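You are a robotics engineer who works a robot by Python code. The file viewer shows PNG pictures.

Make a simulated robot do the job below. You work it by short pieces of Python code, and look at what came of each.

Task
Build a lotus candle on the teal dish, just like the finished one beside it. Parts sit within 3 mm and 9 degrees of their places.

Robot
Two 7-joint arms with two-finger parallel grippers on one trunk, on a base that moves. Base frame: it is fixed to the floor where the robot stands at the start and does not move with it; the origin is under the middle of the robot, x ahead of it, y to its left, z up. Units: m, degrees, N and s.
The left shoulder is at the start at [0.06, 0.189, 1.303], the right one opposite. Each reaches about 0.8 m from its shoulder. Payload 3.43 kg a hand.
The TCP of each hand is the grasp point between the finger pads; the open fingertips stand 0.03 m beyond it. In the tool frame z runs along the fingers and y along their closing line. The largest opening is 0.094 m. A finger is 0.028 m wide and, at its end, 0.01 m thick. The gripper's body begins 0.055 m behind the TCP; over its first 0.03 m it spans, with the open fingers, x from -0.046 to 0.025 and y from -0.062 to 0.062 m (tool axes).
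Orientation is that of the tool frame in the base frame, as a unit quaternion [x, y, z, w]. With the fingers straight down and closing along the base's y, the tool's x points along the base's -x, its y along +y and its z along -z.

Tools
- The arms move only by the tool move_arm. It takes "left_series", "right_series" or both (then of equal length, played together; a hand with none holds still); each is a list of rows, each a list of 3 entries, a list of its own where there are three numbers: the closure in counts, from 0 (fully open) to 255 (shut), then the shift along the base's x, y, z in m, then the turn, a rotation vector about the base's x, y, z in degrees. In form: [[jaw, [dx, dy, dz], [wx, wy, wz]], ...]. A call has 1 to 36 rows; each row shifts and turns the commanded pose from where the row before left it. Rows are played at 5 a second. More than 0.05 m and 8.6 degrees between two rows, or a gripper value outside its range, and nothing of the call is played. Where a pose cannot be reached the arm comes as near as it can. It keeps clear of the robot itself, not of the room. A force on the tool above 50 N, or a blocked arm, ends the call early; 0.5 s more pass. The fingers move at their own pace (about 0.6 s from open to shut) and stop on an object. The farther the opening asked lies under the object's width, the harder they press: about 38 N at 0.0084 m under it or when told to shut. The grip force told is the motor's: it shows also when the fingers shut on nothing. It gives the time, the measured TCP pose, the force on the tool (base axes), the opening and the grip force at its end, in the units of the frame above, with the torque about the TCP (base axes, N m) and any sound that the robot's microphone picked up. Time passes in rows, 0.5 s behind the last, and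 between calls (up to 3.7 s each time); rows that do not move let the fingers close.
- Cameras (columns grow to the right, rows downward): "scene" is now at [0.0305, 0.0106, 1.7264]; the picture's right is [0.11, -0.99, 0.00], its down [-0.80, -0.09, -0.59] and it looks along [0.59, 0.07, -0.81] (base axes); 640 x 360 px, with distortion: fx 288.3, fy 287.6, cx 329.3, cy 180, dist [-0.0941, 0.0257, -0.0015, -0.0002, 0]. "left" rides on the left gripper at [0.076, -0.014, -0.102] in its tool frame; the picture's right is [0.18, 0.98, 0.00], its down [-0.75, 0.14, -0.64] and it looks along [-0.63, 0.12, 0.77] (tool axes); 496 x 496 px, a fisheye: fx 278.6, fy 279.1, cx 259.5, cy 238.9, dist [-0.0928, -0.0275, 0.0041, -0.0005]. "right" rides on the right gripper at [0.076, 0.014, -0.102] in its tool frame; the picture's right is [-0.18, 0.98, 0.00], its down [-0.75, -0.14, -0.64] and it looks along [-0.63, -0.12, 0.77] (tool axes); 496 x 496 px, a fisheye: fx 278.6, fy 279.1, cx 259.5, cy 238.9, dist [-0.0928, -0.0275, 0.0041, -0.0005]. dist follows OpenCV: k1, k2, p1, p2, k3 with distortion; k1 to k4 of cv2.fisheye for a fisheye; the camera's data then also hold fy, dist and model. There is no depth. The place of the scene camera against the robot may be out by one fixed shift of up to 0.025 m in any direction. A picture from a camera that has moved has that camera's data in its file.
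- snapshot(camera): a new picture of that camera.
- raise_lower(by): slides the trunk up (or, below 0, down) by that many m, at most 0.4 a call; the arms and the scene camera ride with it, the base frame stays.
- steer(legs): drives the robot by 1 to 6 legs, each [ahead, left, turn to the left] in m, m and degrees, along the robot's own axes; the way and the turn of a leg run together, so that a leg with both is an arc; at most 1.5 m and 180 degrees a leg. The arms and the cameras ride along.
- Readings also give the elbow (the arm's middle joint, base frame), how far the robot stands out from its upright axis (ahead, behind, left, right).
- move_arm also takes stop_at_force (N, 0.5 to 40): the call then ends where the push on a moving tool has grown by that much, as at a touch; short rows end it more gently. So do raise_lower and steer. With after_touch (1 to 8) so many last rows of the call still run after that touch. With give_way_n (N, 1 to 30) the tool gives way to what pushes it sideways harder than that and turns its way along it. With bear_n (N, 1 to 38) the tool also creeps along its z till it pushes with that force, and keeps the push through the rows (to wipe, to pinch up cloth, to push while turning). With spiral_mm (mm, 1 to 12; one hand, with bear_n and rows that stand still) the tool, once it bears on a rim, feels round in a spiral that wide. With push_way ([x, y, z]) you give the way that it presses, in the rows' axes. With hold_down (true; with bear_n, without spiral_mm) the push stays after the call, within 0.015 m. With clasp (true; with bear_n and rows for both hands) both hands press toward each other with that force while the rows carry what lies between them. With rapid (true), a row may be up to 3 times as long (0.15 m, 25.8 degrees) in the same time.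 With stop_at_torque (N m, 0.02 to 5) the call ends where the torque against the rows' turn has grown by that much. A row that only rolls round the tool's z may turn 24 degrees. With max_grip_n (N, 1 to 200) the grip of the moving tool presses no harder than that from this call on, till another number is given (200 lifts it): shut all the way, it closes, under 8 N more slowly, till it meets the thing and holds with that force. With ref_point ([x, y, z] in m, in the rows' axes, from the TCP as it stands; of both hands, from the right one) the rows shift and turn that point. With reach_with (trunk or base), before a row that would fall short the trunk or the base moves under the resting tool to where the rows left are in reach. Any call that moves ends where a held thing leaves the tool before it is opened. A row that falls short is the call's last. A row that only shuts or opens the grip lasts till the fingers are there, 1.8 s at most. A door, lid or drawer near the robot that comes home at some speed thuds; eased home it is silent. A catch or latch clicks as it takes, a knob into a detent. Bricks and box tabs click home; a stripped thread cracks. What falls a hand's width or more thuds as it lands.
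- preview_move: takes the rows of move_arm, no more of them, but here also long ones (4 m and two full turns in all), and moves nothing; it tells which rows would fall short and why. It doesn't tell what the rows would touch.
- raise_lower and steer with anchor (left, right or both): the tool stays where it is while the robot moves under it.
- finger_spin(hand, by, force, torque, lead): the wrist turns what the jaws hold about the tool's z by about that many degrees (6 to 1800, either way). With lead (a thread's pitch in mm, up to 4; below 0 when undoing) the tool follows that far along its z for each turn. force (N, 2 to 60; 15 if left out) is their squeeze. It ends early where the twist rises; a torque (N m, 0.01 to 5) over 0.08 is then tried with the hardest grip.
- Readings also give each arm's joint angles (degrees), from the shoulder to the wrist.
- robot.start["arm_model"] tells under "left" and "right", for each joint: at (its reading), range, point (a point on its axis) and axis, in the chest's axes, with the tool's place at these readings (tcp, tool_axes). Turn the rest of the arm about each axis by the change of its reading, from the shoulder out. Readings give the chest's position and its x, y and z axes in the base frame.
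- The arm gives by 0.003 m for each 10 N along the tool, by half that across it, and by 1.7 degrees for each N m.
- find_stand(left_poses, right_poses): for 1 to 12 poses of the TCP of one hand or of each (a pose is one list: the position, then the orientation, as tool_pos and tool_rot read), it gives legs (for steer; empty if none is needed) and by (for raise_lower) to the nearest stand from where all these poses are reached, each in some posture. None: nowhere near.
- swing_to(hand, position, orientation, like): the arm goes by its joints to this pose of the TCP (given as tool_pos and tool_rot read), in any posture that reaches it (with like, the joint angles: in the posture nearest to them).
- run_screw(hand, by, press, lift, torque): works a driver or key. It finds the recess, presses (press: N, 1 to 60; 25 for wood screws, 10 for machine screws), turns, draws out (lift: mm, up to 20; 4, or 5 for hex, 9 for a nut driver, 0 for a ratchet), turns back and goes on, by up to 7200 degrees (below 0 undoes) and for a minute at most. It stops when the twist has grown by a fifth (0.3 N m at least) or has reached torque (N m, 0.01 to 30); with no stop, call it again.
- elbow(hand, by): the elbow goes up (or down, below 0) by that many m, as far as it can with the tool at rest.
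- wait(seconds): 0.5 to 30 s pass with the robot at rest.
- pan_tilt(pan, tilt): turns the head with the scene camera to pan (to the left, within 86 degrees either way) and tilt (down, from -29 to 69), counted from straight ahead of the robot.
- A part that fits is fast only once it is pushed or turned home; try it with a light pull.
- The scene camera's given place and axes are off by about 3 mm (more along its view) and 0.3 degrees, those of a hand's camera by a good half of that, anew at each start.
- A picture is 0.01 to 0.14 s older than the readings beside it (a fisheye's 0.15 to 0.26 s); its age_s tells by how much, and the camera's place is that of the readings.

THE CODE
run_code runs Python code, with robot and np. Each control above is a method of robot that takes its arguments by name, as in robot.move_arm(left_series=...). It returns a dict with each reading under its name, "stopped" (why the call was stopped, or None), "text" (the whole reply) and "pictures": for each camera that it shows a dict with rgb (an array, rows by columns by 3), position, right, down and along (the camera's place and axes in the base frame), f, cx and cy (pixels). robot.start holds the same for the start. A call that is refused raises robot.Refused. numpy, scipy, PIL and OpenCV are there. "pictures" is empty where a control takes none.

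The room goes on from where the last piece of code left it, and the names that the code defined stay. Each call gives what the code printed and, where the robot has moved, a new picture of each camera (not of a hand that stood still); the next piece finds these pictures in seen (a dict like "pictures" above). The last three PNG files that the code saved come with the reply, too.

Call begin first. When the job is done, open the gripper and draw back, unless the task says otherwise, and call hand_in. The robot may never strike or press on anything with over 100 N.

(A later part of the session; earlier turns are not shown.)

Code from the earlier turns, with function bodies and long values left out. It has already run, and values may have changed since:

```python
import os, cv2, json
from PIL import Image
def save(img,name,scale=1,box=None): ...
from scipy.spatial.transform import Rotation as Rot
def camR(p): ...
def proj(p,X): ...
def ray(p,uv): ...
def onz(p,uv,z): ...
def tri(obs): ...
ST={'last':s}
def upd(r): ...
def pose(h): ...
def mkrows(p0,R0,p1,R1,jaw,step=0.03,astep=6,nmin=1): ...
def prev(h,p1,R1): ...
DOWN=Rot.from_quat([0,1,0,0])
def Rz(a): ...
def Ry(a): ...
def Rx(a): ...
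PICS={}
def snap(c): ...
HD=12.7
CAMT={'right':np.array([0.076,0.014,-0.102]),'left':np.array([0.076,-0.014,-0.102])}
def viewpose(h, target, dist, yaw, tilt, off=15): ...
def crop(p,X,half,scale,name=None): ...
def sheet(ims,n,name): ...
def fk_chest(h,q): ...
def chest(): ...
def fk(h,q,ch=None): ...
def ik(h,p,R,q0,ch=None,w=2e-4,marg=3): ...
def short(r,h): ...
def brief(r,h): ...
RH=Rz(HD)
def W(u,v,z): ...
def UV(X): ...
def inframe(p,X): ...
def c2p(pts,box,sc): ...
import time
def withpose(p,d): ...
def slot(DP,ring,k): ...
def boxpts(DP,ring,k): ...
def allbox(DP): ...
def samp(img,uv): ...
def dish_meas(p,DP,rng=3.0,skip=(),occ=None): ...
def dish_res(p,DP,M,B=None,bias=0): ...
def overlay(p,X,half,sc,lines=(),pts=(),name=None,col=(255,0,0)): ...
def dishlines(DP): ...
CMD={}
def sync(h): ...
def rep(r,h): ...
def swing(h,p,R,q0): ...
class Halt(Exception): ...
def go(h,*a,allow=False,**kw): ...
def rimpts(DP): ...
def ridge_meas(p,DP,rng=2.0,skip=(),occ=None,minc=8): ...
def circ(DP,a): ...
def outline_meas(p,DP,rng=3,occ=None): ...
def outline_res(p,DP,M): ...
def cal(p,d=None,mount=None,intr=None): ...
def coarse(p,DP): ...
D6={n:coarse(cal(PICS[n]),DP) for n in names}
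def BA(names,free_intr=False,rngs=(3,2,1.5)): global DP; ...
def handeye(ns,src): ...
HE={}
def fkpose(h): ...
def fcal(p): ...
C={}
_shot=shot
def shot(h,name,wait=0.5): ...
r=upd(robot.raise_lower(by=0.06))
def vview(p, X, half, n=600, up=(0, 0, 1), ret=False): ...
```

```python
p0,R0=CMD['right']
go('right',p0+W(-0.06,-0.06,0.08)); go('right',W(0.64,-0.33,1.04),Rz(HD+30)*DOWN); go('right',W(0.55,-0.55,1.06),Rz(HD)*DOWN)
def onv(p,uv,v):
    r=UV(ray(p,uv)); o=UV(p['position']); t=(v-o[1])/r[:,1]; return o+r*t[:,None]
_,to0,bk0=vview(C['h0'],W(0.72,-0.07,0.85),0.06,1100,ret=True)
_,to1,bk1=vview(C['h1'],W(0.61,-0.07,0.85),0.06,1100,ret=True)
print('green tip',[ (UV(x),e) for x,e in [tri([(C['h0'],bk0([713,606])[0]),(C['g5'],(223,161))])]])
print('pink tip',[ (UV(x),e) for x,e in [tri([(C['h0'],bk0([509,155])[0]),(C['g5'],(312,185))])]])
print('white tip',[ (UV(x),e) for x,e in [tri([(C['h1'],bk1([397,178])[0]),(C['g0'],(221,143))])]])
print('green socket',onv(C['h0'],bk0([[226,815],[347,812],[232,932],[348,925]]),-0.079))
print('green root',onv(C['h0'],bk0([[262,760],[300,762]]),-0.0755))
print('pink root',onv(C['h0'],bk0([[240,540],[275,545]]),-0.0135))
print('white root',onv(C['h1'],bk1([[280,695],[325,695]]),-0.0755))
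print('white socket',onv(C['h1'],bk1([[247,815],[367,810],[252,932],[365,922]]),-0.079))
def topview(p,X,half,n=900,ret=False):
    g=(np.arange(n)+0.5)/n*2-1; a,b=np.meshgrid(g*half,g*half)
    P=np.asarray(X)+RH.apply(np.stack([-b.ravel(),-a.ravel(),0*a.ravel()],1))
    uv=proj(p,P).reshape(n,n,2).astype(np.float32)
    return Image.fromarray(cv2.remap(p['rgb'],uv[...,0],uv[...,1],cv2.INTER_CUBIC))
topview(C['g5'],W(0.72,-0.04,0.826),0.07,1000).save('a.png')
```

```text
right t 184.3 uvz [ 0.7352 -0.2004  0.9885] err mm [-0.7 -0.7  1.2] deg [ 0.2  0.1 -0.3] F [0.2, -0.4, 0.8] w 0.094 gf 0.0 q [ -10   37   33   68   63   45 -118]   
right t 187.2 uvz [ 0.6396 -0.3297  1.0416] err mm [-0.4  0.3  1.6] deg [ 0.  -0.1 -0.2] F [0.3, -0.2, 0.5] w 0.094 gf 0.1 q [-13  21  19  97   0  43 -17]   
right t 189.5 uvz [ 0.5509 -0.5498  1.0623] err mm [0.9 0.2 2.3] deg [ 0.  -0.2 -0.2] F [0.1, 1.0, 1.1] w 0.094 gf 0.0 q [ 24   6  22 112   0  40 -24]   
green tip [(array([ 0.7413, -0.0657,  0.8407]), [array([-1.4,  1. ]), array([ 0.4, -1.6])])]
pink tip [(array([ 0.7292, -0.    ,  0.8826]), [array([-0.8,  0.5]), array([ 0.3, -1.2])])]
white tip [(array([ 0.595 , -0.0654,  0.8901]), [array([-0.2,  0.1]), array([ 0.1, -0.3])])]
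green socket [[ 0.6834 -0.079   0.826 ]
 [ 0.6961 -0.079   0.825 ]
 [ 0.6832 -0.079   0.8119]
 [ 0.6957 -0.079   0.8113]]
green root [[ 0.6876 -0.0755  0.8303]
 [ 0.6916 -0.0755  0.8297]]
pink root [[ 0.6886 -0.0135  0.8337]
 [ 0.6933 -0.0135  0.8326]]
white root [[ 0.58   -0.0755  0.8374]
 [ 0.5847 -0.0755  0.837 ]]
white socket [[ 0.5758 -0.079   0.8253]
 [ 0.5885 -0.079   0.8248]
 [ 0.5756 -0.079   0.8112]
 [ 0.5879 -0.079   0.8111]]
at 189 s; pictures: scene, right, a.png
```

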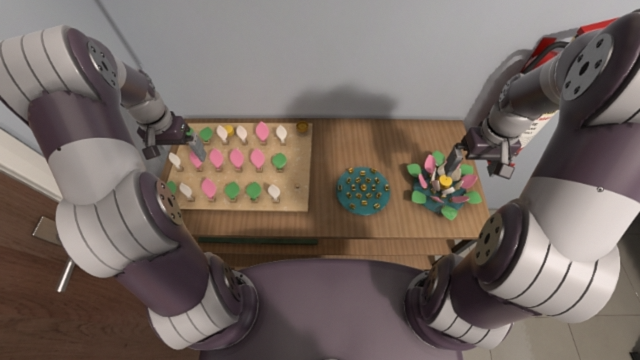

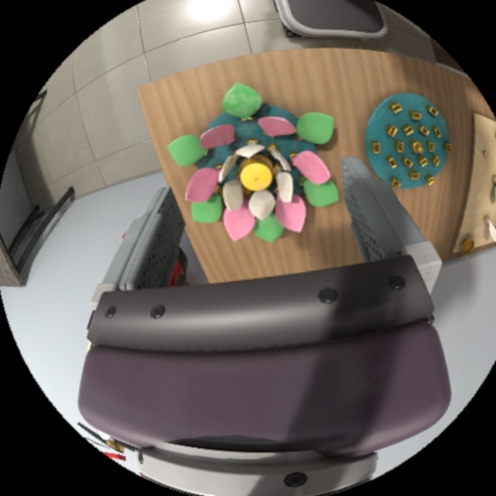

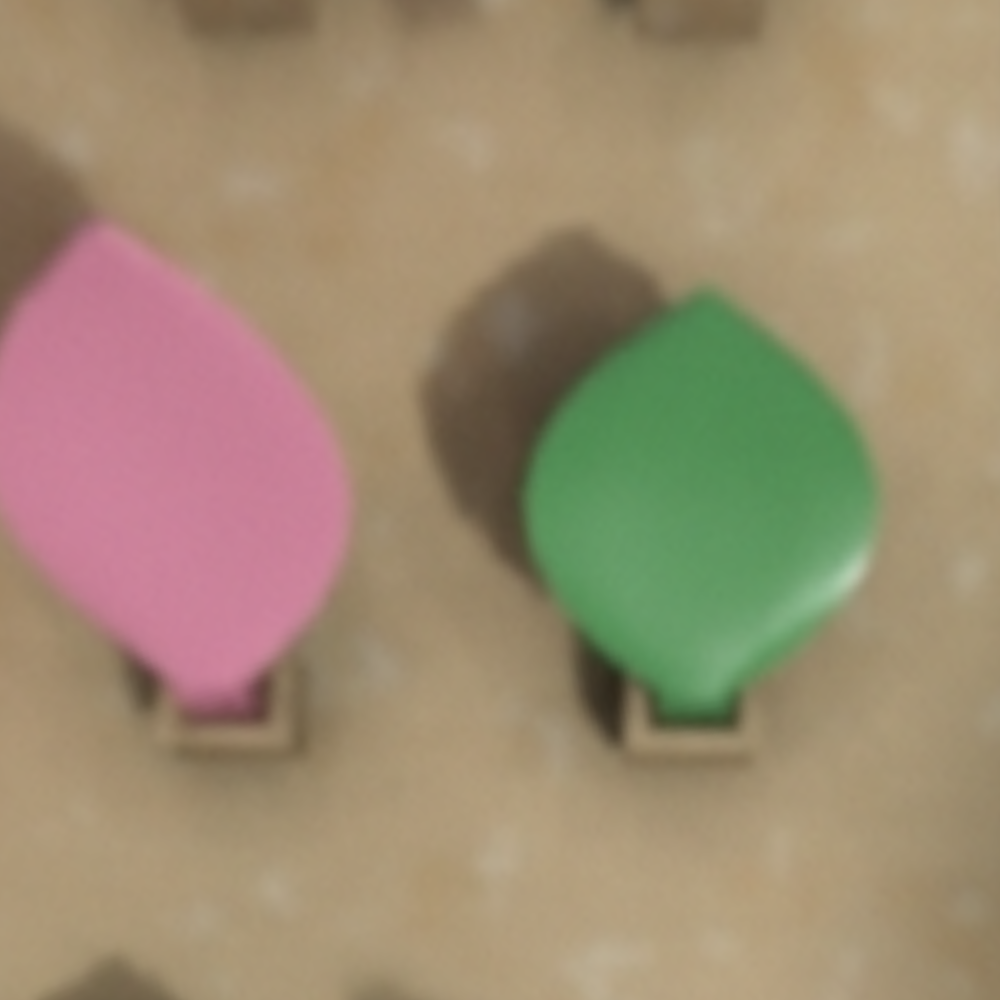

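```python
from scipy.interpolate import CubicSpline
from scipy.optimize._numdiff import approx_derivative, group_columns
# shape (mm): zr, tipx, tipz, bow, bow3, cup, thick, w0..w6, tabw(half), tabt(half), tabbottom
SK=np.array([0,0.12,0.28,0.45,0.62,0.8,1.0])
SH={'g':np.array([4,51,15.5,-4,0,0,2.5, 5,12,19.5,22,20,12.5,0.8, 4.5,1.8,-13.]),
    'p':np.array([8,38,57.5,3,0,0,2.5, 5,11,18.5,21.5,19.5,12,0.8, 4.5,1.8,-13.]),
    'w':np.array([12,12.5,65,3.5,0,0,2.5, 5,9,14,16,14.5,9,0.8, 4.5,1.8,-13.])}
NS=25; SS=np.linspace(0,1,NS)
SPL=CubicSpline(SK,np.eye(len(SK)),bc_type='natural')(SS)
def verts(sh):
    a=np.array([0,sh[0]]); b=np.array([sh[1],sh[2]]); d=b-a; Ln=np.linalg.norm(d); t=d/Ln; n=np.array([t[1],-t[0]])
    c=a+np.outer(SS,d)+np.outer(4*SS*(1-SS)*(sh[3]+sh[4]*(2*SS-1)),n)
    tt=np.gradient(c,axis=0); tt/=np.linalg.norm(tt,axis=1)[:,None]; nn=np.stack([tt[:,1],-tt[:,0]],1)
    w=SPL@sh[7:14]; V=np.zeros((NS,6,3))
    for j,(sy,sn) in enumerate([(-1,-1),(0,-1),(1,-1),(1,1),(0,1),(-1,1)]):
        e=c+nn*(sn*sh[6]/2-sh[5]*(sy*w/20)**2)[:,None]
        V[:,j,0]=e[:,0];V[:,j,2]=e[:,1];V[:,j,1]=sy*w
    T=np.array([[sx*sh[15],sy*sh[14],z] for z in (sh[16],sh[0]) for sx,sy in ((-1,-1),(1,-1),(1,1),(-1,1))])
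    return np.vstack([V.reshape(-1,3),T])/1000
T0=NS*6
FACES=np.array([[i*6+j,i*6+(j+1)%6,(i+1)*6+(j+1)%6,(i+1)*6+j] for i in range(NS-1) for j in range(6)]+[[T0+j,T0+(j+1)%4,T0+4+(j+1)%4,T0+4+j] for j in range(4)]+[[T0,T0+1,T0+2,T0+3],[T0+4,T0+5,T0+6,T0+7]])
ED=[(i*6+j,(i+1)*6+j,0.5) for i in range(NS-1) for j in range(6)]
ED+=[(T0+j,T0+4+j,f) for j in range(4) for f in np.linspace(0.12,0.92,9)]
ED+=[(T0+j,T0+(j+1)%4,f) for j in range(4) for f in ((0.25,0.42,0.58,0.75) if j%2 else (0.5,))]
ED+=[(T0+4+j,T0+4+(j+1)%4,f) for j in (1,3) for f in (0.3,0.5,0.7)]
ED=np.array(ED); EA=ED[:,0].astype(int); EB=ED[:,1].astype(int); EF=ED[:,2:3]
def mask_of(uv,sc=6,pad=6):
    o=np.floor(uv.min(0))-pad; sz=(np.ceil(uv.max(0))+pad-o).astype(int)*sc
    m=np.zeros((sz[1],sz[0]),np.uint8); P=np.round((uv-o)*sc*16).astype(np.int32)
    for f in FACES: cv2.fillPoly(m,[P[f]],1,cv2.LINE_8,4)
    def inside(x):
        k=np.round((x-o)*sc).astype(int); ok=(k[:,0]>=0)&(k[:,1]>=0)&(k[:,0]<sz[0])&(k[:,1]<sz[1]); r=np.zeros(len(x),bool); r[ok]=m[k[ok,1],k[ok,0]]>0; return r
    return inside
def isclass(c,col):
    r,g,b=c[...,0],c[...,1],c[...,2]
    if col=='g': return (g>1.15*r)&(g>1.15*b)&(g>22)
    if col=='p': return (r>1.22*g)&(b>1.02*g)&(r>40)
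    return (b>0.80*r)&(r>0.98*b)&(r<1.22*g)&(g<1.04*r)&(r>85)
def samp3(rgb,uv): return np.stack([samp(rgb[...,c],uv) for c in range(3)],-1)
def petal_meas(p,col,X,rng=2.5,zmin=None,occ=None,Vloc=None):
    if 'fl' not in p: p['fl']=cv2.GaussianBlur(p['rgb'].astype(np.float32),(0,0),0.5)
    rgb=p['fl']; uv=proj(p,X)
    if uv.min()<-20 or uv.max()>516: return np.zeros((0,5))
    ins=mask_of(uv); m=uv[EA]*(1-EF)+uv[EB]*EF; e=uv[EB]-uv[EA]; Ln=np.linalg.norm(e,axis=1)+1e-9; n=np.stack([e[:,1],-e[:,0]],1)/Ln[:,None]
    a=ins(m+0.35*n); b=ins(m-0.35*n); n[a&~b]*=-1
    ok=(a!=b)&(Ln>0.6)&~ins(m+2*n)&~ins(m+3.2*n)&ins(m-2.0*n)&(m.min(1)>6)&(m.max(1)<489)&(np.hypot(m[:,0]-248,m[:,1]-248)<243)
    if zmin is not None: ok&=((Vloc[EA]*(1-EF)+Vloc[EB]*EF)[:,2]>zmin)
    ts=np.arange(-rng-3,rng+3.01,0.25); out=[]
    for i in np.where(ok)[0]:
        if occ is not None and (occ(m[i]+3*n[i]) or occ(m[i])): continue
        pr=samp3(rgb,m[i]+np.outer(ts,n[i])); D=pr[:-18]-pr[18:]; g=np.linalg.norm(pr[6:-12]-pr[12:-6],axis=1)
        cl=isclass(pr[1:-17],col)&~isclass(pr[18:],col) if col!='w' else (isclass(pr[1:-17],col)&(D[:,2]>12))
        g=g*cl; j=np.argmax(g)
        if g[j]<8 or j==0 or j==len(g)-1: continue
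        d=D[j]/np.linalg.norm(D[j]); y=pr@d; gg=y[6:-12]-y[12:-6]; tt=ts[9:-9]
        lo=max(0,j-6);hi=min(len(gg),j+7); w=np.maximum(gg[lo:hi]-0.6*gg[lo:hi].max(),0)
        if w.sum()<=0: continue
        t=(w*tt[lo:hi]).sum()/w.sum()
        if abs(t)>rng: continue
        out.append((i,*(m[i]+t*n[i]),*n[i]))
    return np.array(out).reshape(-1,5)
def petal_res(p,X,M):
    if len(M)==0: return np.zeros(0)
    i=M[:,0].astype(int); return ((proj(p,X[EA[i]]*(1-EF[i])+X[EB[i]]*EF[i])-M[:,1:3])*M[:,3:5]).sum(1)
LAY=['wggpwg','gppppw','wpwwgg']
PET={}
for r_ in range(3):
    for c_ in range(6):
        PET[r_,c_]=np.r_[W(0.5825+0.1075*r_+0.001*c_,-0.0665+0.0625*c_,0.825),0,0,0]
def pxf(x,V): return (Rot.from_rotvec(x[3:6])*RH).apply(V)+x[:3]
def petlines(X):
    Vb=X[:T0].reshape(NS,6,3); T=X[T0:]
    return [Vb[:,j] for j in (0,2,3,5)]+[T[[0,1,2,3,0]]]+[T[[i,i+4]] for i in range(4)]
def drawall(p,X,half,sc,name=None):
    Ls=[]
    for k,x in PET.items(): Ls+=petlines(pxf(x,verts(SH[LAY[k[0]][k[1]]])))
    return overlay(p,X,half,sc,Ls,name=name,col=(0,0,255))
drawall(C['g4'],W(0.76,0.08,0.84),200,3,'a.png'); drawall(C['h0'],W(0.72,0.0,0.84),120,5,'b.png')
```

```text
at 189 s; pictures: a.png, b.png
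```

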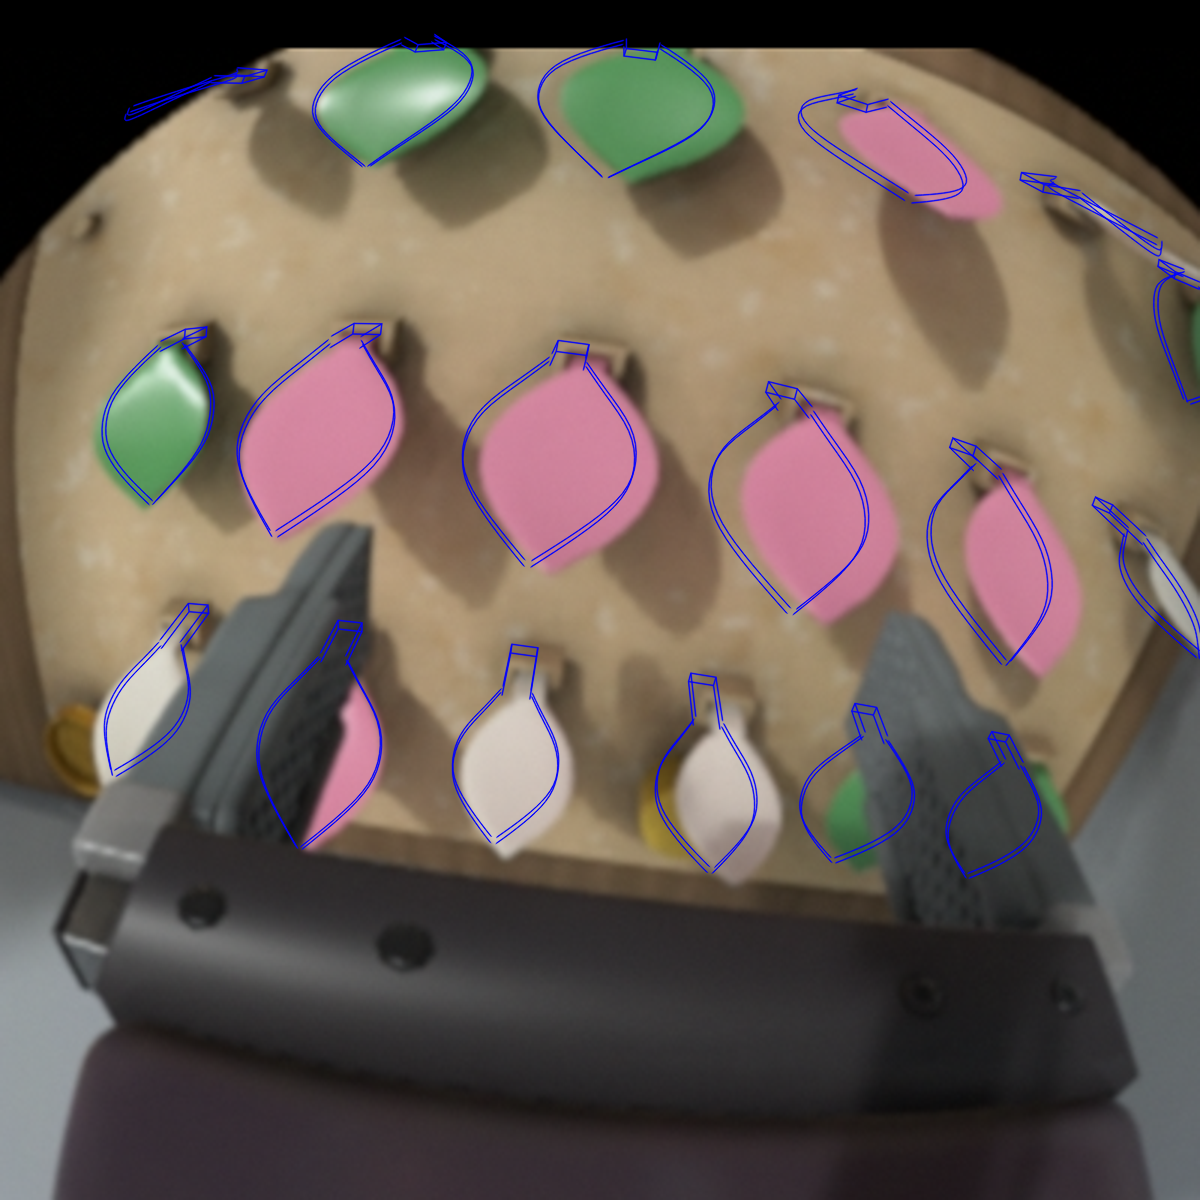

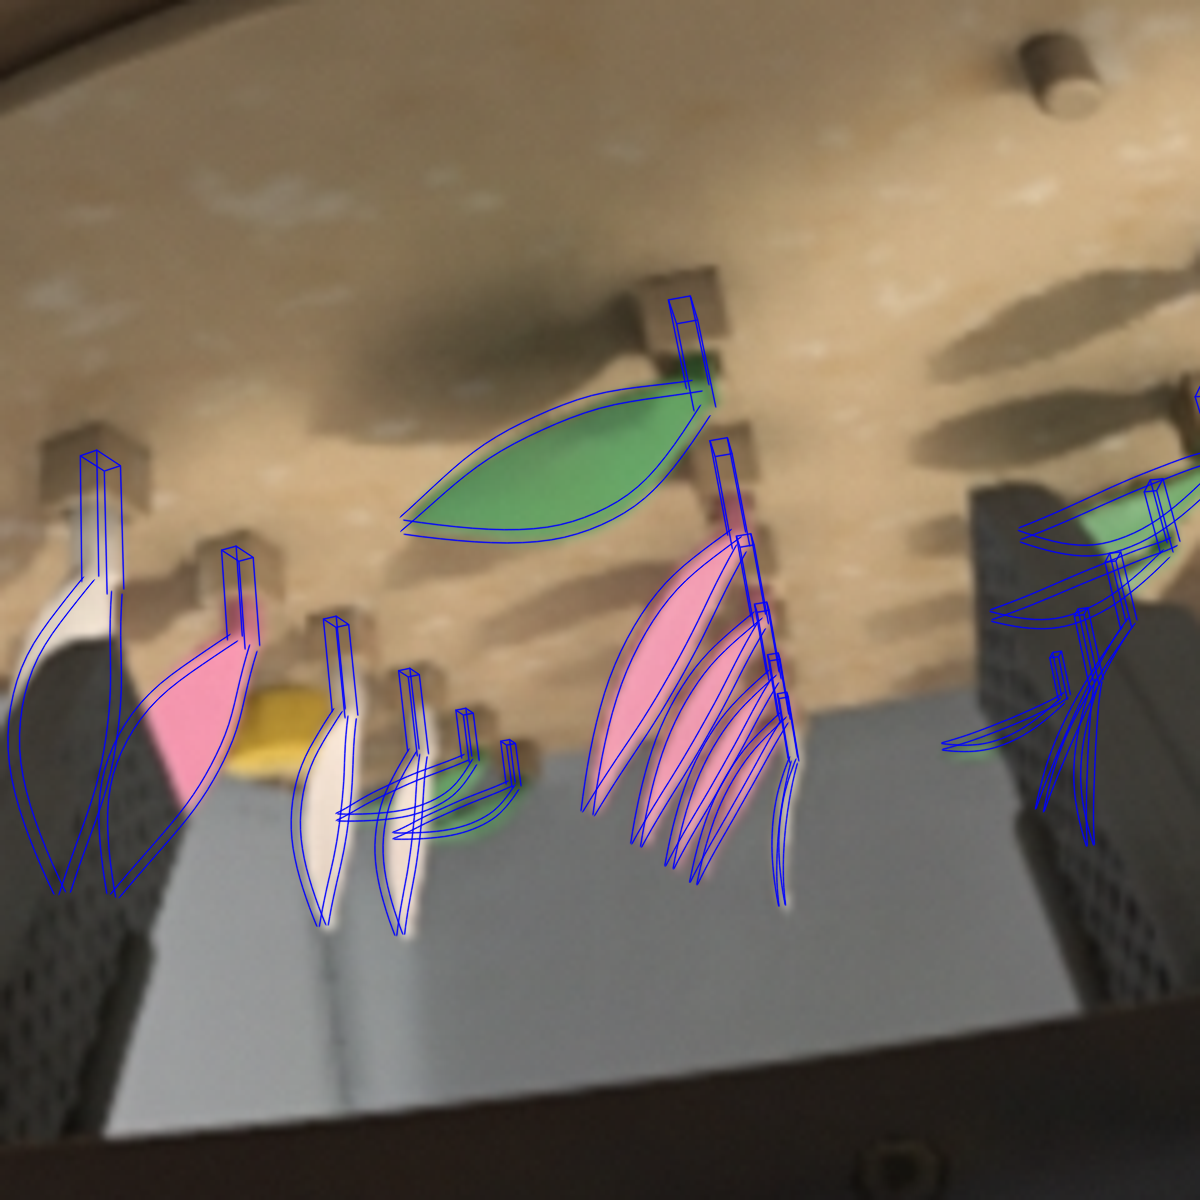

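```python
def polymask(polys,dil=3):
    m=np.zeros((496,496),np.uint8)
    for P in polys: cv2.fillPoly(m,[np.array(P,np.int32)],1)
    return cv2.dilate(m,np.ones((2*dil+1,2*dil+1),np.uint8))>0
OCC={'right':polymask([[(160,187),(172,186),(186,225),(175,262),(160,290),(90,300),(110,255),(140,215)],[(341,156),(358,155),(372,178),(390,185),(440,260),(365,262),(345,205)],[(85,295),(420,252),(460,495),(70,495)]]),
     'left':polymask([[(158,158),(175,157),(172,205),(155,265),(75,265),(125,185),(145,178)],[(345,187),(360,188),(378,220),(425,300),(350,295),(333,230)],[(80,255),(420,290),(450,495),(60,495)]])}
def occf(m): return lambda x: m[int(np.clip(round(x[1]),0,495)),int(np.clip(round(x[0]),0,495))]
for k in PET: PET[k]=np.r_[W(0.5825+0.108*k[0]+0.0004*k[1],-0.0665+0.066*k[1],0.825),0,0,0]
for n in ['B0','B1','B2']: C[n]=cal(PICS[n])
bn=['g%d'%i for i in range(9)]+['h0','h1','h2','B0','B1','B2']
BD={n:np.zeros(6) for n in bn}
keys=list(PET); GR=np.array([0.5825,-0.0665,0.108,0.066,0.0,0.825])
def gridpos(G,k):
    return W(G[0],G[1],G[5])+Rz(HD+G[4]).apply([G[2]*k[0],G[3]*k[1],0])
SH0={c:SH[c].copy() for c in SH}
SHS=np.array([2,4,4,3,2,1,1, 1,3,3,3,3,3,1, 1,.6,.01])
def wp(p,d):
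    q=withpose(p,d); return q
def boardfit(rngs):
    global GR
    for rng in rngs:
        obs=[]
        for n in bn:
            if 'fl' not in C[n]: C[n]['fl']=cv2.GaussianBlur(C[n]['rgb'].astype(np.float32),(0,0),0.5)
            p=wp(C[n],BD[n])
            for k in keys:
                col=LAY[k[0]][k[1]]; V=verts(SH[col]); X=pxf(PET[k],V)
                if np.linalg.norm(X.mean(0)-p['position'])>0.33: continue
                M=petal_meas(p,col,X,rng,0.004 if n[0]=='g' else 0.002,occf(OCC[p['hand']]),V)
                if len(M)>8: obs.append((n,k,col,M))
        ns=17; iS={c:j*ns for j,c in enumerate('gpw')}; iG=51; iP={k:57+6*j for j,k in enumerate(keys)}; iB={n:57+108+6*j for j,n in enumerate(bn)}
        x0=np.r_[SH['g'],SH['p'],SH['w'],GR,np.concatenate([PET[k] for k in keys]),np.concatenate([BD[n] for n in bn])]
        def f(x):
            V={c:verts(x[iS[c]:iS[c]+ns]) for c in 'gpw'}; X={k:pxf(x[iP[k]:iP[k]+6],V[LAY[k[0]][k[1]]]) for k in keys}; P={n:wp(C[n],x[iB[n]:iB[n]+6]) for n in bn}
            rs=[petal_res(P[n],X[k],M)/0.5 for n,k,c,M in obs]
            for k in keys: rs.append(np.r_[x[iP[k]:iP[k]+3]-gridpos(x[iG:iG+6],k),x[iP[k]+3:iP[k]+6]]/np.array([.0003,.0003,.0001,.01,.015,.02]))
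            for n in bn: rs.append(x[iB[n]:iB[n]+6]/np.array([.0006 if n[0]!='B' else .001]*3+[.0015]*3))
            for c in 'gpw': rs.append((x[iS[c]:iS[c]+ns]-SH0[c])/SHS)
            rs.append([(x[iG+5]-0.825)*1e5]); return np.concatenate(rs)
        nr=len(f(x0)); Sp=np.zeros((nr,len(x0)),bool); i0=0
        for n,k,c,M in obs:
            sl=slice(i0,i0+len(M)); Sp[sl,iS[c]:iS[c]+ns]=1; Sp[sl,iP[k]:iP[k]+6]=1; Sp[sl,iB[n]:iB[n]+6]=1; i0+=len(M)
        nobs=i0
        for k in keys: Sp[i0:i0+6,iP[k]:iP[k]+6]=1; Sp[i0:i0+6,iG:iG+6]=1; i0+=6
        for n in bn: Sp[i0:i0+6,iB[n]:iB[n]+6]=1; i0+=6
        for c in 'gpw': Sp[i0:i0+ns,iS[c]:iS[c]+ns]=1; i0+=ns
        Sp[i0,iG+5]=1
        from scipy.sparse import csc_matrix
        Sp=csc_matrix(Sp); gr=group_columns(Sp); x=x0
        for it in range(3):
            r=f(x); J=approx_derivative(f,x,method='2-point',abs_step=1e-6,f0=r,sparsity=(Sp,gr)).toarray()
            w=np.ones(nr); w[:nobs]=1/np.sqrt(1+(r[:nobs]/max(1,rng/1.5))**2)
            A=J*w[:,None]; x=x-np.linalg.solve(A.T@A+1e-9*np.eye(len(x)),A.T@(r*w))
        for c in 'gpw': SH[c]=x[iS[c]:iS[c]+ns]
        GR=x[iG:iG+6]
        for k in keys: PET[k]=x[iP[k]:iP[k]+6]
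        for n in bn: BD[n]=x[iB[n]:iB[n]+6]
        print(rng,len(obs),nobs,np.median(np.abs(f(x)[:nobs]))*0.5,GR)
t=time.time(); boardfit([4,3,2,1.5]); print(time.time()-t)
for c in SH: print(c,np.round(SH[c],1))
for k in keys: print(k,LAY[k[0]][k[1]],UV(PET[k][:3]),np.round(np.degrees(UV(PET[k][3:])),1))
for n in bn: print(n,np.round(UV(BD[n][:3])*1000,1),np.round(np.degrees(BD[n][3:]),2),end=' | ')
drawall(wp(C['g4'],BD['g4']),W(0.76,0.08,0.84),150,4,'a.png'); drawall(wp(C['h1'],BD['h1']),W(0.62,0.0,0.84),90,7,'b.png')
```

```text
4 123 5280 0.1788628262613204 [ 0.5827 -0.066   0.1081  0.0661 -0.8129  0.825 ]
3 125 7949 0.1424926350111177 [ 0.5828 -0.0661  0.1082  0.0662 -0.7862  0.825 ]
2 126 9074 0.1373460422862316 [ 0.5829 -0.0662  0.1083  0.0662 -0.7799  0.825 ]
1.5 126 9325 0.1355311340842042 [ 0.5828 -0.0662  0.1083  0.0662 -0.7759  0.825 ]
14.285730838775635
g [  4.   50.   15.7  -1.4  -0.9   3.2   0.    5.3  13.6  20.3  23.   21.1  14.    1.    4.8   2.6 -13. ]
p [  6.8  37.4  57.8   5.4  -0.6   2.4   0.    5.3  13.3  19.7  22.2  20.   13.   -0.7   4.3   1.7 -13. ]
w [ 11.8  12.4  66.2   5.   -1.    3.4   0.    6.   11.5  15.8  17.2  15.5  10.3   1.1   5.    2.4 -13. ]
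(0, 0) w [ 0.5827 -0.0663  0.825 ] [ 0.  -0.   0.3]
(0, 1) g [0.5837 0.0001 0.8249] [ 0.   0.4 -0.8]
(0, 2) g [0.5845 0.0662 0.825 ] [-0.4  0.3 -1.2]
(0, 3) p [0.5855 0.1325 0.8249] [ 0.4  0.1 -1.1]
(0, 4) w [0.5863 0.1983 0.8249] [0.1 0.  0.3]
(0, 5) g [0.5872 0.2648 0.825 ] [ 0.5 -0.2 -0.6]
(1, 0) g [ 0.6912 -0.0677  0.8249] [ 0.   0.1 -0.9]
(1, 1) p [ 0.692  -0.0015  0.8249] [ 0.2  0.4 -1. ]
(1, 2) p [0.693  0.0649 0.8249] [ 0.4  0.1 -1.2]
(1, 3) p [0.6938 0.1309 0.825 ] [ 0.3  0.1 -0.9]
(1, 4) p [0.6947 0.1972 0.8251] [ 0.6 -0.1 -0.9]
(1, 5) w [0.6953 0.2632 0.825 ] [0.2 0.4 0.3]
(2, 0) w [ 0.7993 -0.0692  0.8251] [ 0.3  0.2 -0.6]
(2, 1) p [ 0.8004 -0.003   0.8251] [ 0.   0.3 -1. ]
(2, 2) w [0.8011 0.063  0.825 ] [ 0.1 -0.  -0.4]
(2, 3) w [0.8019 0.1291 0.825 ] [-0.   0.1 -0. ]
(2, 4) g [0.8028 0.1955 0.825 ] [-0.4 -0.3 -1.2]
(2, 5) g [0.8038 0.2617 0.825 ] [ 0.4 -0.5 -0.3]
g0 [0.1 0.  0.6] [-0.05  0.03  0.06] | g1 [ 0.1 -0.2  0.3] [0.04 0.02 0.03] | g2 [-0.  -0.3  0.1] [0.03 0.13 0.05] | g3 [ 0.6 -0.1 -0.2] [0.03 0.15 0.06] | g4 [-0.6  0.6 -0.7] [-0.07  0.16  0.03] | g5 [-0.5 -0.2 -0.7] [-0.16  0.12  0.  ] | g6 [-0.2 -0.3  0.2] [-0.15  0.06 -0.  ] | g7 [-0.3  0.8 -0.4] [-0.02  0.08  0.01] | g8 [ 0.  -0.2  0.9] [ 0.18 -0.01 -0.03] | h0 [ 0.8 -0.7  0. ] [-0.01  0.01 -0.1 ] | h1 [ 0.2 -0.   0.4] [ 0.08  0.06 -0.03] | h2 [-0.3  0.5  0.1] [-0.21 -0.04 -0.03] | B0 [-0.4  0.2  0.2] [-0.05 -0.09 -0.02] | B1 [ 0.6 -0.2 -1.1] [0.02 0.08 0.03] | B2 [ 0.   0.2 -0.3] [ 0.04 -0.15 -0.09] |
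at 189 s; pictures: a.png, b.png
```

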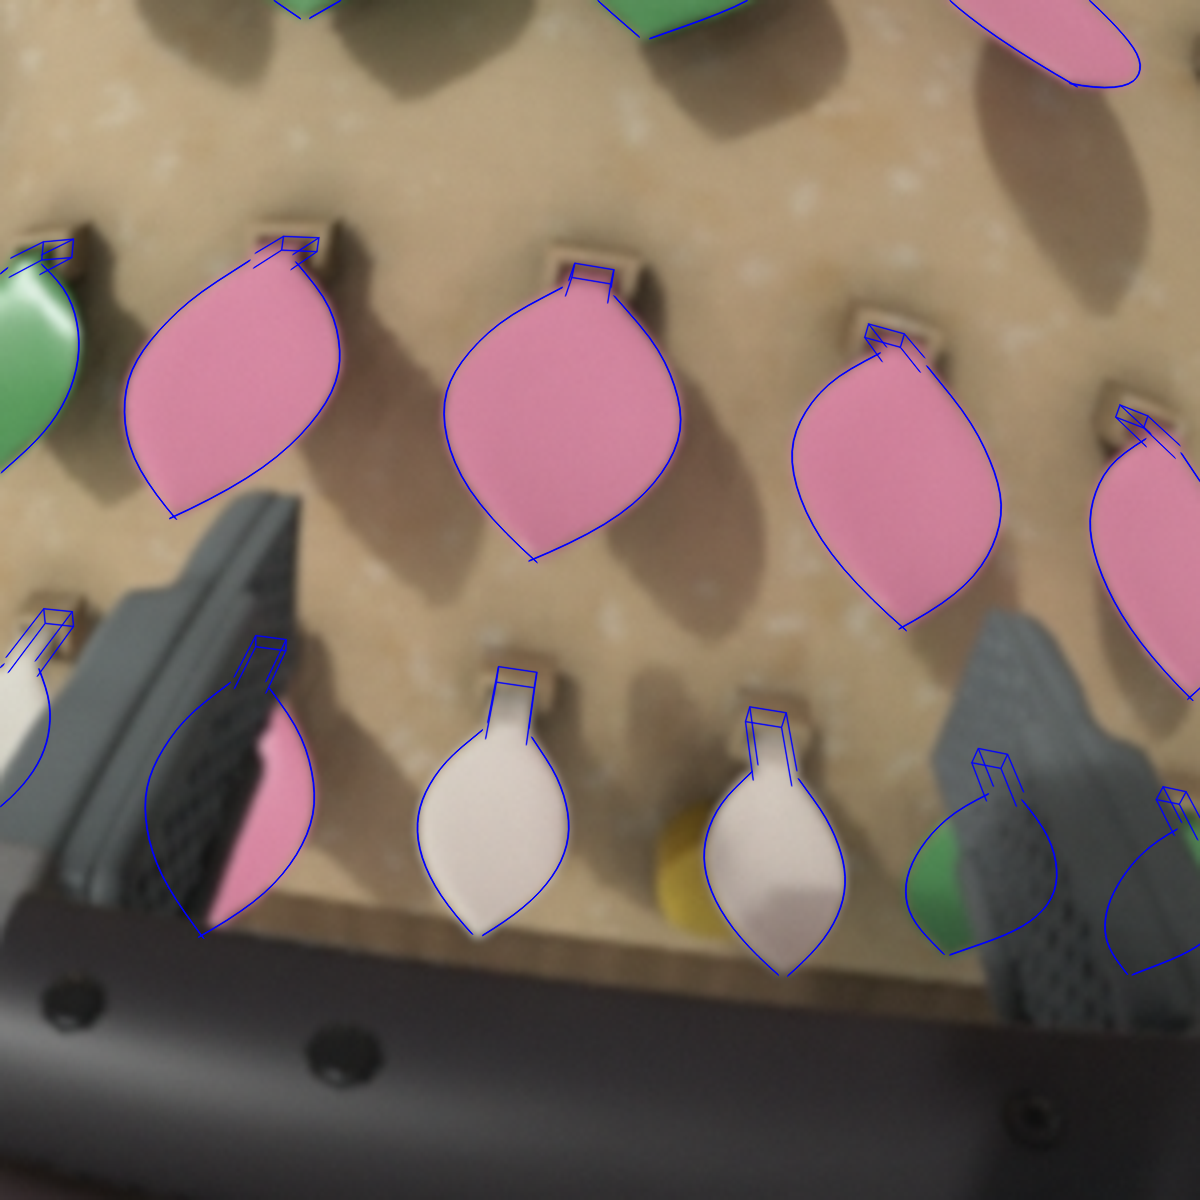

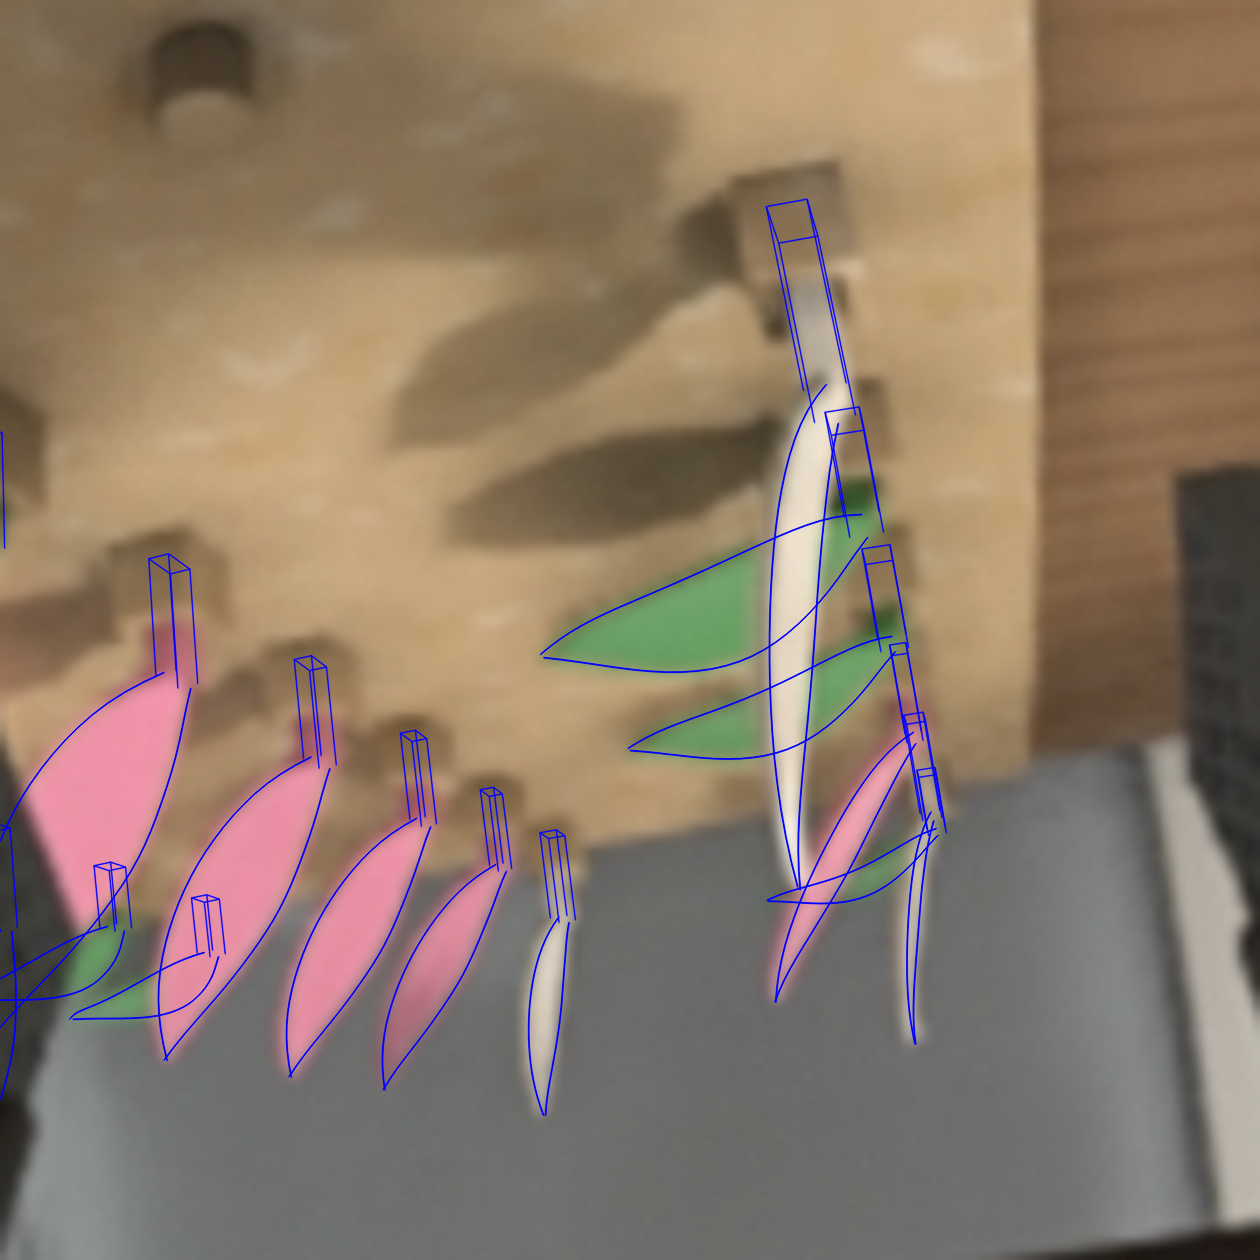

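```python
for c in SH: SH[c][6]=0.3
BY=HD+GR[4]
r=go('left',W(0.63,-0.08,0.99),Rz(HD)*DOWN,jaw=110,tail=3); print(r['left_grip_width'])
tg=W(0.63,-0.08,0.99)
p,R=viewpose('right',tg,0.27,HD+80,42,30); print(UV(p),UV(p+R.apply([0,0,0.03])),ik('right',p,R,[0,40,20,90,50,30,-100]))
go('right',W(0.6,-0.35,1.06),Rz(HD+60)*Ry(-15)*DOWN)
go('right',p,R)
a=shot('right','k0'); shot('left','k0l')
go('left',None,Rz(HD+80)*DOWN)
b=shot('right','k1')
def toolgrid(h,plane):
    p,R=fkpose(h); Ls=[]
    for z in np.arange(-0.06,0.031,0.01):
        Ls.append(p+R.apply([[-0.03,-0.025,z],[0.03,-0.025,z]]) if plane=='x' else p+R.apply([[0,-0.06,z],[0,0.06,z]]))
    for t in (np.arange(-0.03,0.031,0.01) if plane=='x' else np.arange(-0.06,0.061,0.01)):
        Ls.append(p+R.apply([[t,-0.025,-0.06],[t,-0.025,0.03]]) if plane=='x' else p+R.apply([[0,t,-0.06],[0,t,0.03]]))
    return Ls
def vdraw(p,X,half,n=600,lines=(),col=(255,0,0),up=(0,0,1),name=None,lines2=()):
    im,to,_=vview(p,X,half,n,up,ret=True); im=np.ascontiguousarray(im)
    for Ls,cc in ((lines,col),(lines2,(0,0,255))):
        for L_ in Ls: cv2.polylines(im,[np.round(to(L_)*16).astype(np.int32)],False,cc,1,cv2.LINE_AA,4)
    im=Image.fromarray(im)
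    if name: im.save(name)
    return im
vdraw(b,tg+[0,0,0.015],0.08,1000,toolgrid('left','y'),name='b.png')
lp,lR=C['k0l']['fp'],C['k0l']['fR']
Ls=[lp+lR.apply([[-0.03,-0.032,z],[0.03,-0.032,z]]) for z in np.arange(-0.06,0.031,0.01)]+[lp+lR.apply([[t,-0.032,-0.06],[t,-0.032,0.03]]) for t in np.arange(-0.03,0.031,0.01)]
vdraw(a,tg+[0,0,0.015],0.08,1000,Ls,name='a.png')
```

```text
left t 191.7 uvz [ 0.6285 -0.0807  0.9897] err mm [-1.5 -0.7 -0.3] deg [0.1 0.  0.2] F [0.9, 0.0, 0.2] w 0.0541 gf 0.0 q [-6 21 27 98  0 34  6]   
0.0541
[ 0.5972 -0.2073  1.0482] [ 0.6007 -0.1875  1.0259] (array([ -13.6192,   11.0105,   33.6438,  105.5189,   77.2344,   38.9676, -133.4511]), np.float64(8.461980500626516e-06), np.float64(0.005190892197055774))
right t 194.6 uvz [ 0.601  -0.3473  1.0618] err mm [1.  2.7 1.8] deg [ 0.1 -0.3 -0.2] F [0.1, -0.5, 0.3] w 0.094 gf 0.0 q [ -4   4  27 110  24  32 -75]   
right t 196.1 uvz [ 0.5969 -0.2072  1.0505] err mm [-0.3  0.1  2.3] deg [-0.1  0.1 -0.6] F [-1.0, 0.1, 0.6] w 0.094 gf 0.0 q [ -14    3   45   98   74   39 -129]   
left t 199.8 uvz [ 0.6288 -0.0797  0.9889] err mm [-1.2  0.3 -1.1] deg [ 0.1  0.1 -0.2] F [0.2, 0.7, -0.3] w 0.0541 gf 0.0 q [-6 21 28 98  0 33 86]
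at 200 s; pictures: scene, right, left, b.png, a.png
```

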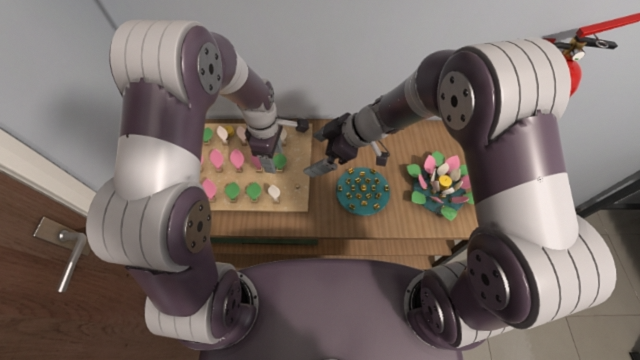

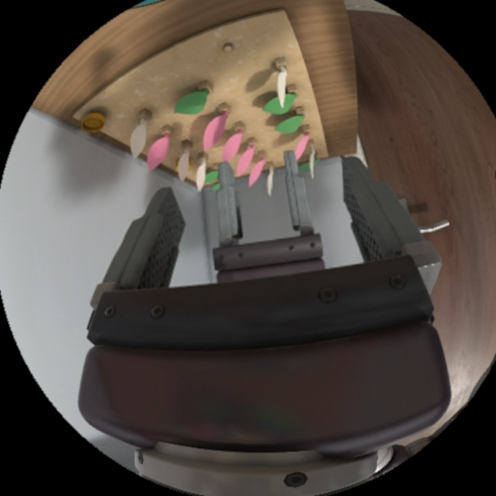

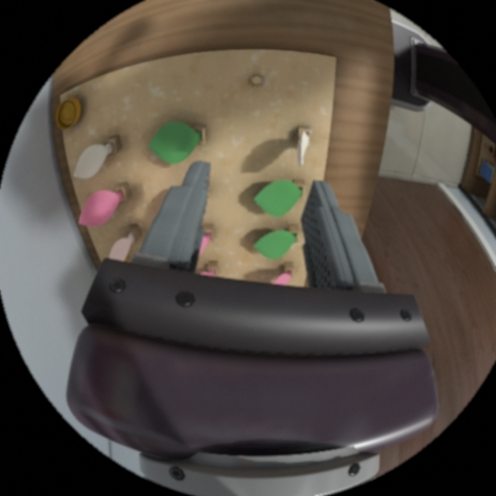

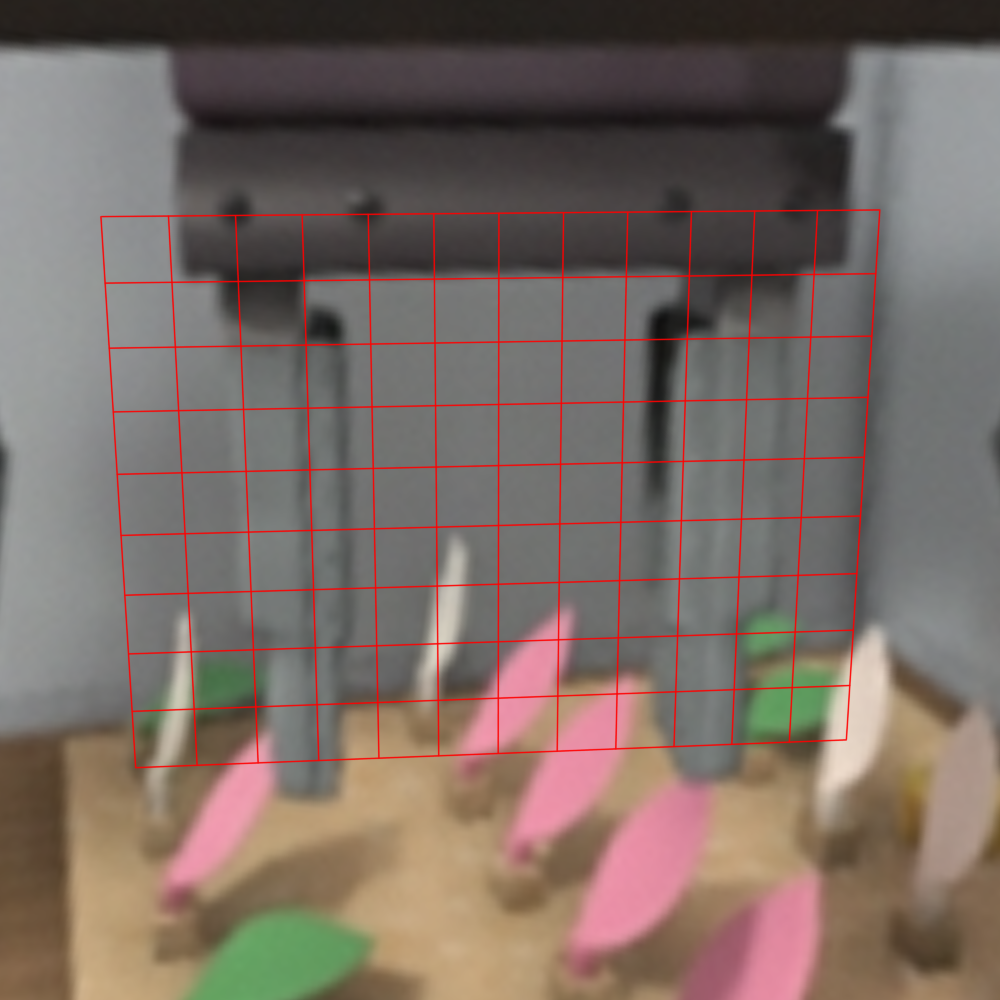

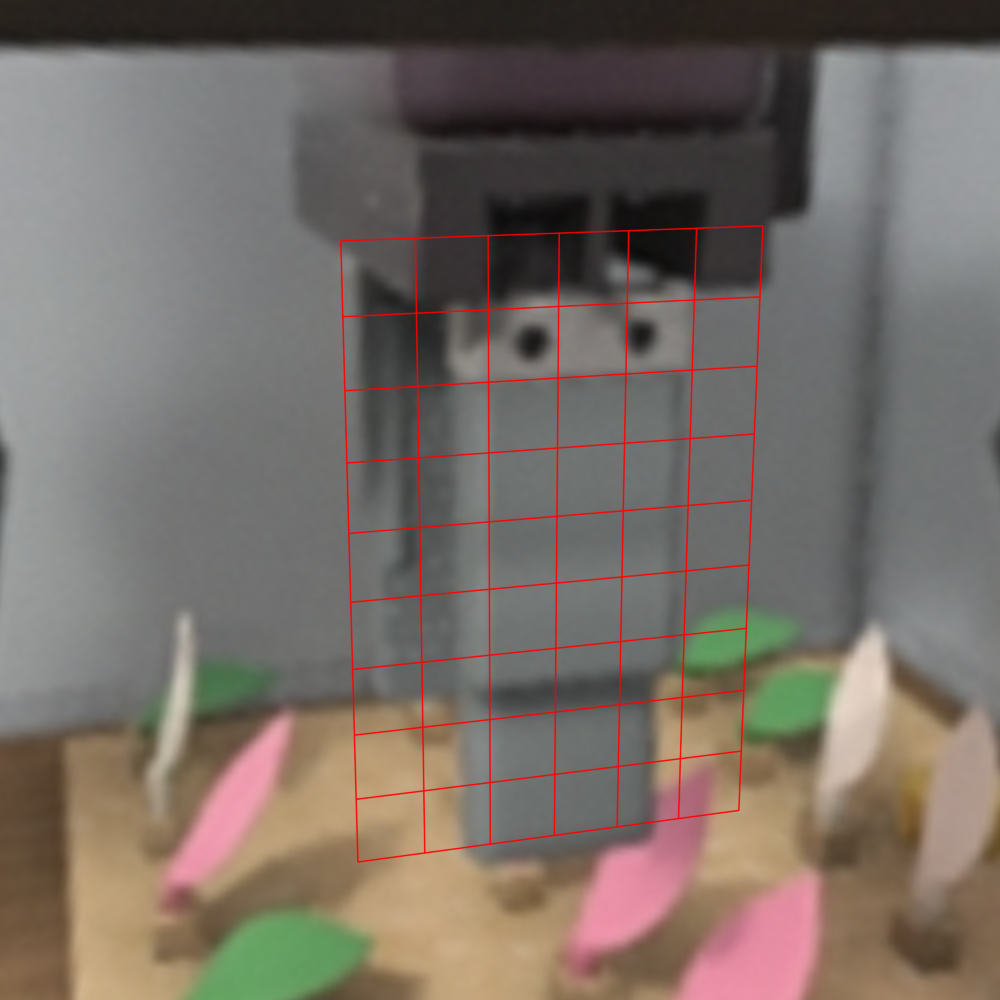

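```python
go('right',W(0.58,-0.37,1.07),Rz(HD+60)*Ry(-15)*DOWN)
go('left',W(0.70,0.16,1.0),Rz(HD+45)*Ry(-0)*DOWN,jaw=0); shot('left','wl0')
go('left',W(0.56,0.18,1.0),Rz(HD+30)*Ry(-0)*DOWN); shot('left','wl1')
tgt=W(0.92,0.32,0.83)
ims=[]
Ls=[np.array([W(0.92,0.32,0.8),W(0.92,0.32,0.9)]),np.array([W(0.8,0.32,0.805),W(0.92,0.32,0.805),W(0.92,0.2,0.805)])]
for n in ['h2','g8','g7','g3','wl0','wl1']:
    ims.append(vdraw(C[n],tgt,0.09,500,Ls))
sheet(ims,3,'a.png')
```

```text
right t 202.4 uvz [ 0.5802 -0.37    1.0732] err mm [0.2 0.  3.2] deg [ 0.1  0.1 -0.1] F [-0.2, 0.2, 0.2] w 0.094 gf 0.1 q [ -1   0  26 115  24  33 -79]   
left t 205.2 uvz [0.7001 0.161  0.9974] err mm [ 0.1  1.  -2.6] deg [ 0.1 -0.1  0. ] F [0.1, -0.6, -0.1] w 0.0941 gf 0.1 q [24 41 17 72  0 50 21]   
left t 207.2 uvz [0.5589 0.1802 0.9986] err mm [-1.1  0.2 -1.4] deg [-0.1 -0.3  0.1] F [0.5, -0.3, 0.4] w 0.0941 gf 0.0 q [36 20 28 98  1 34 -6]
at 208 s; pictures: scene, right, left, a.png
```

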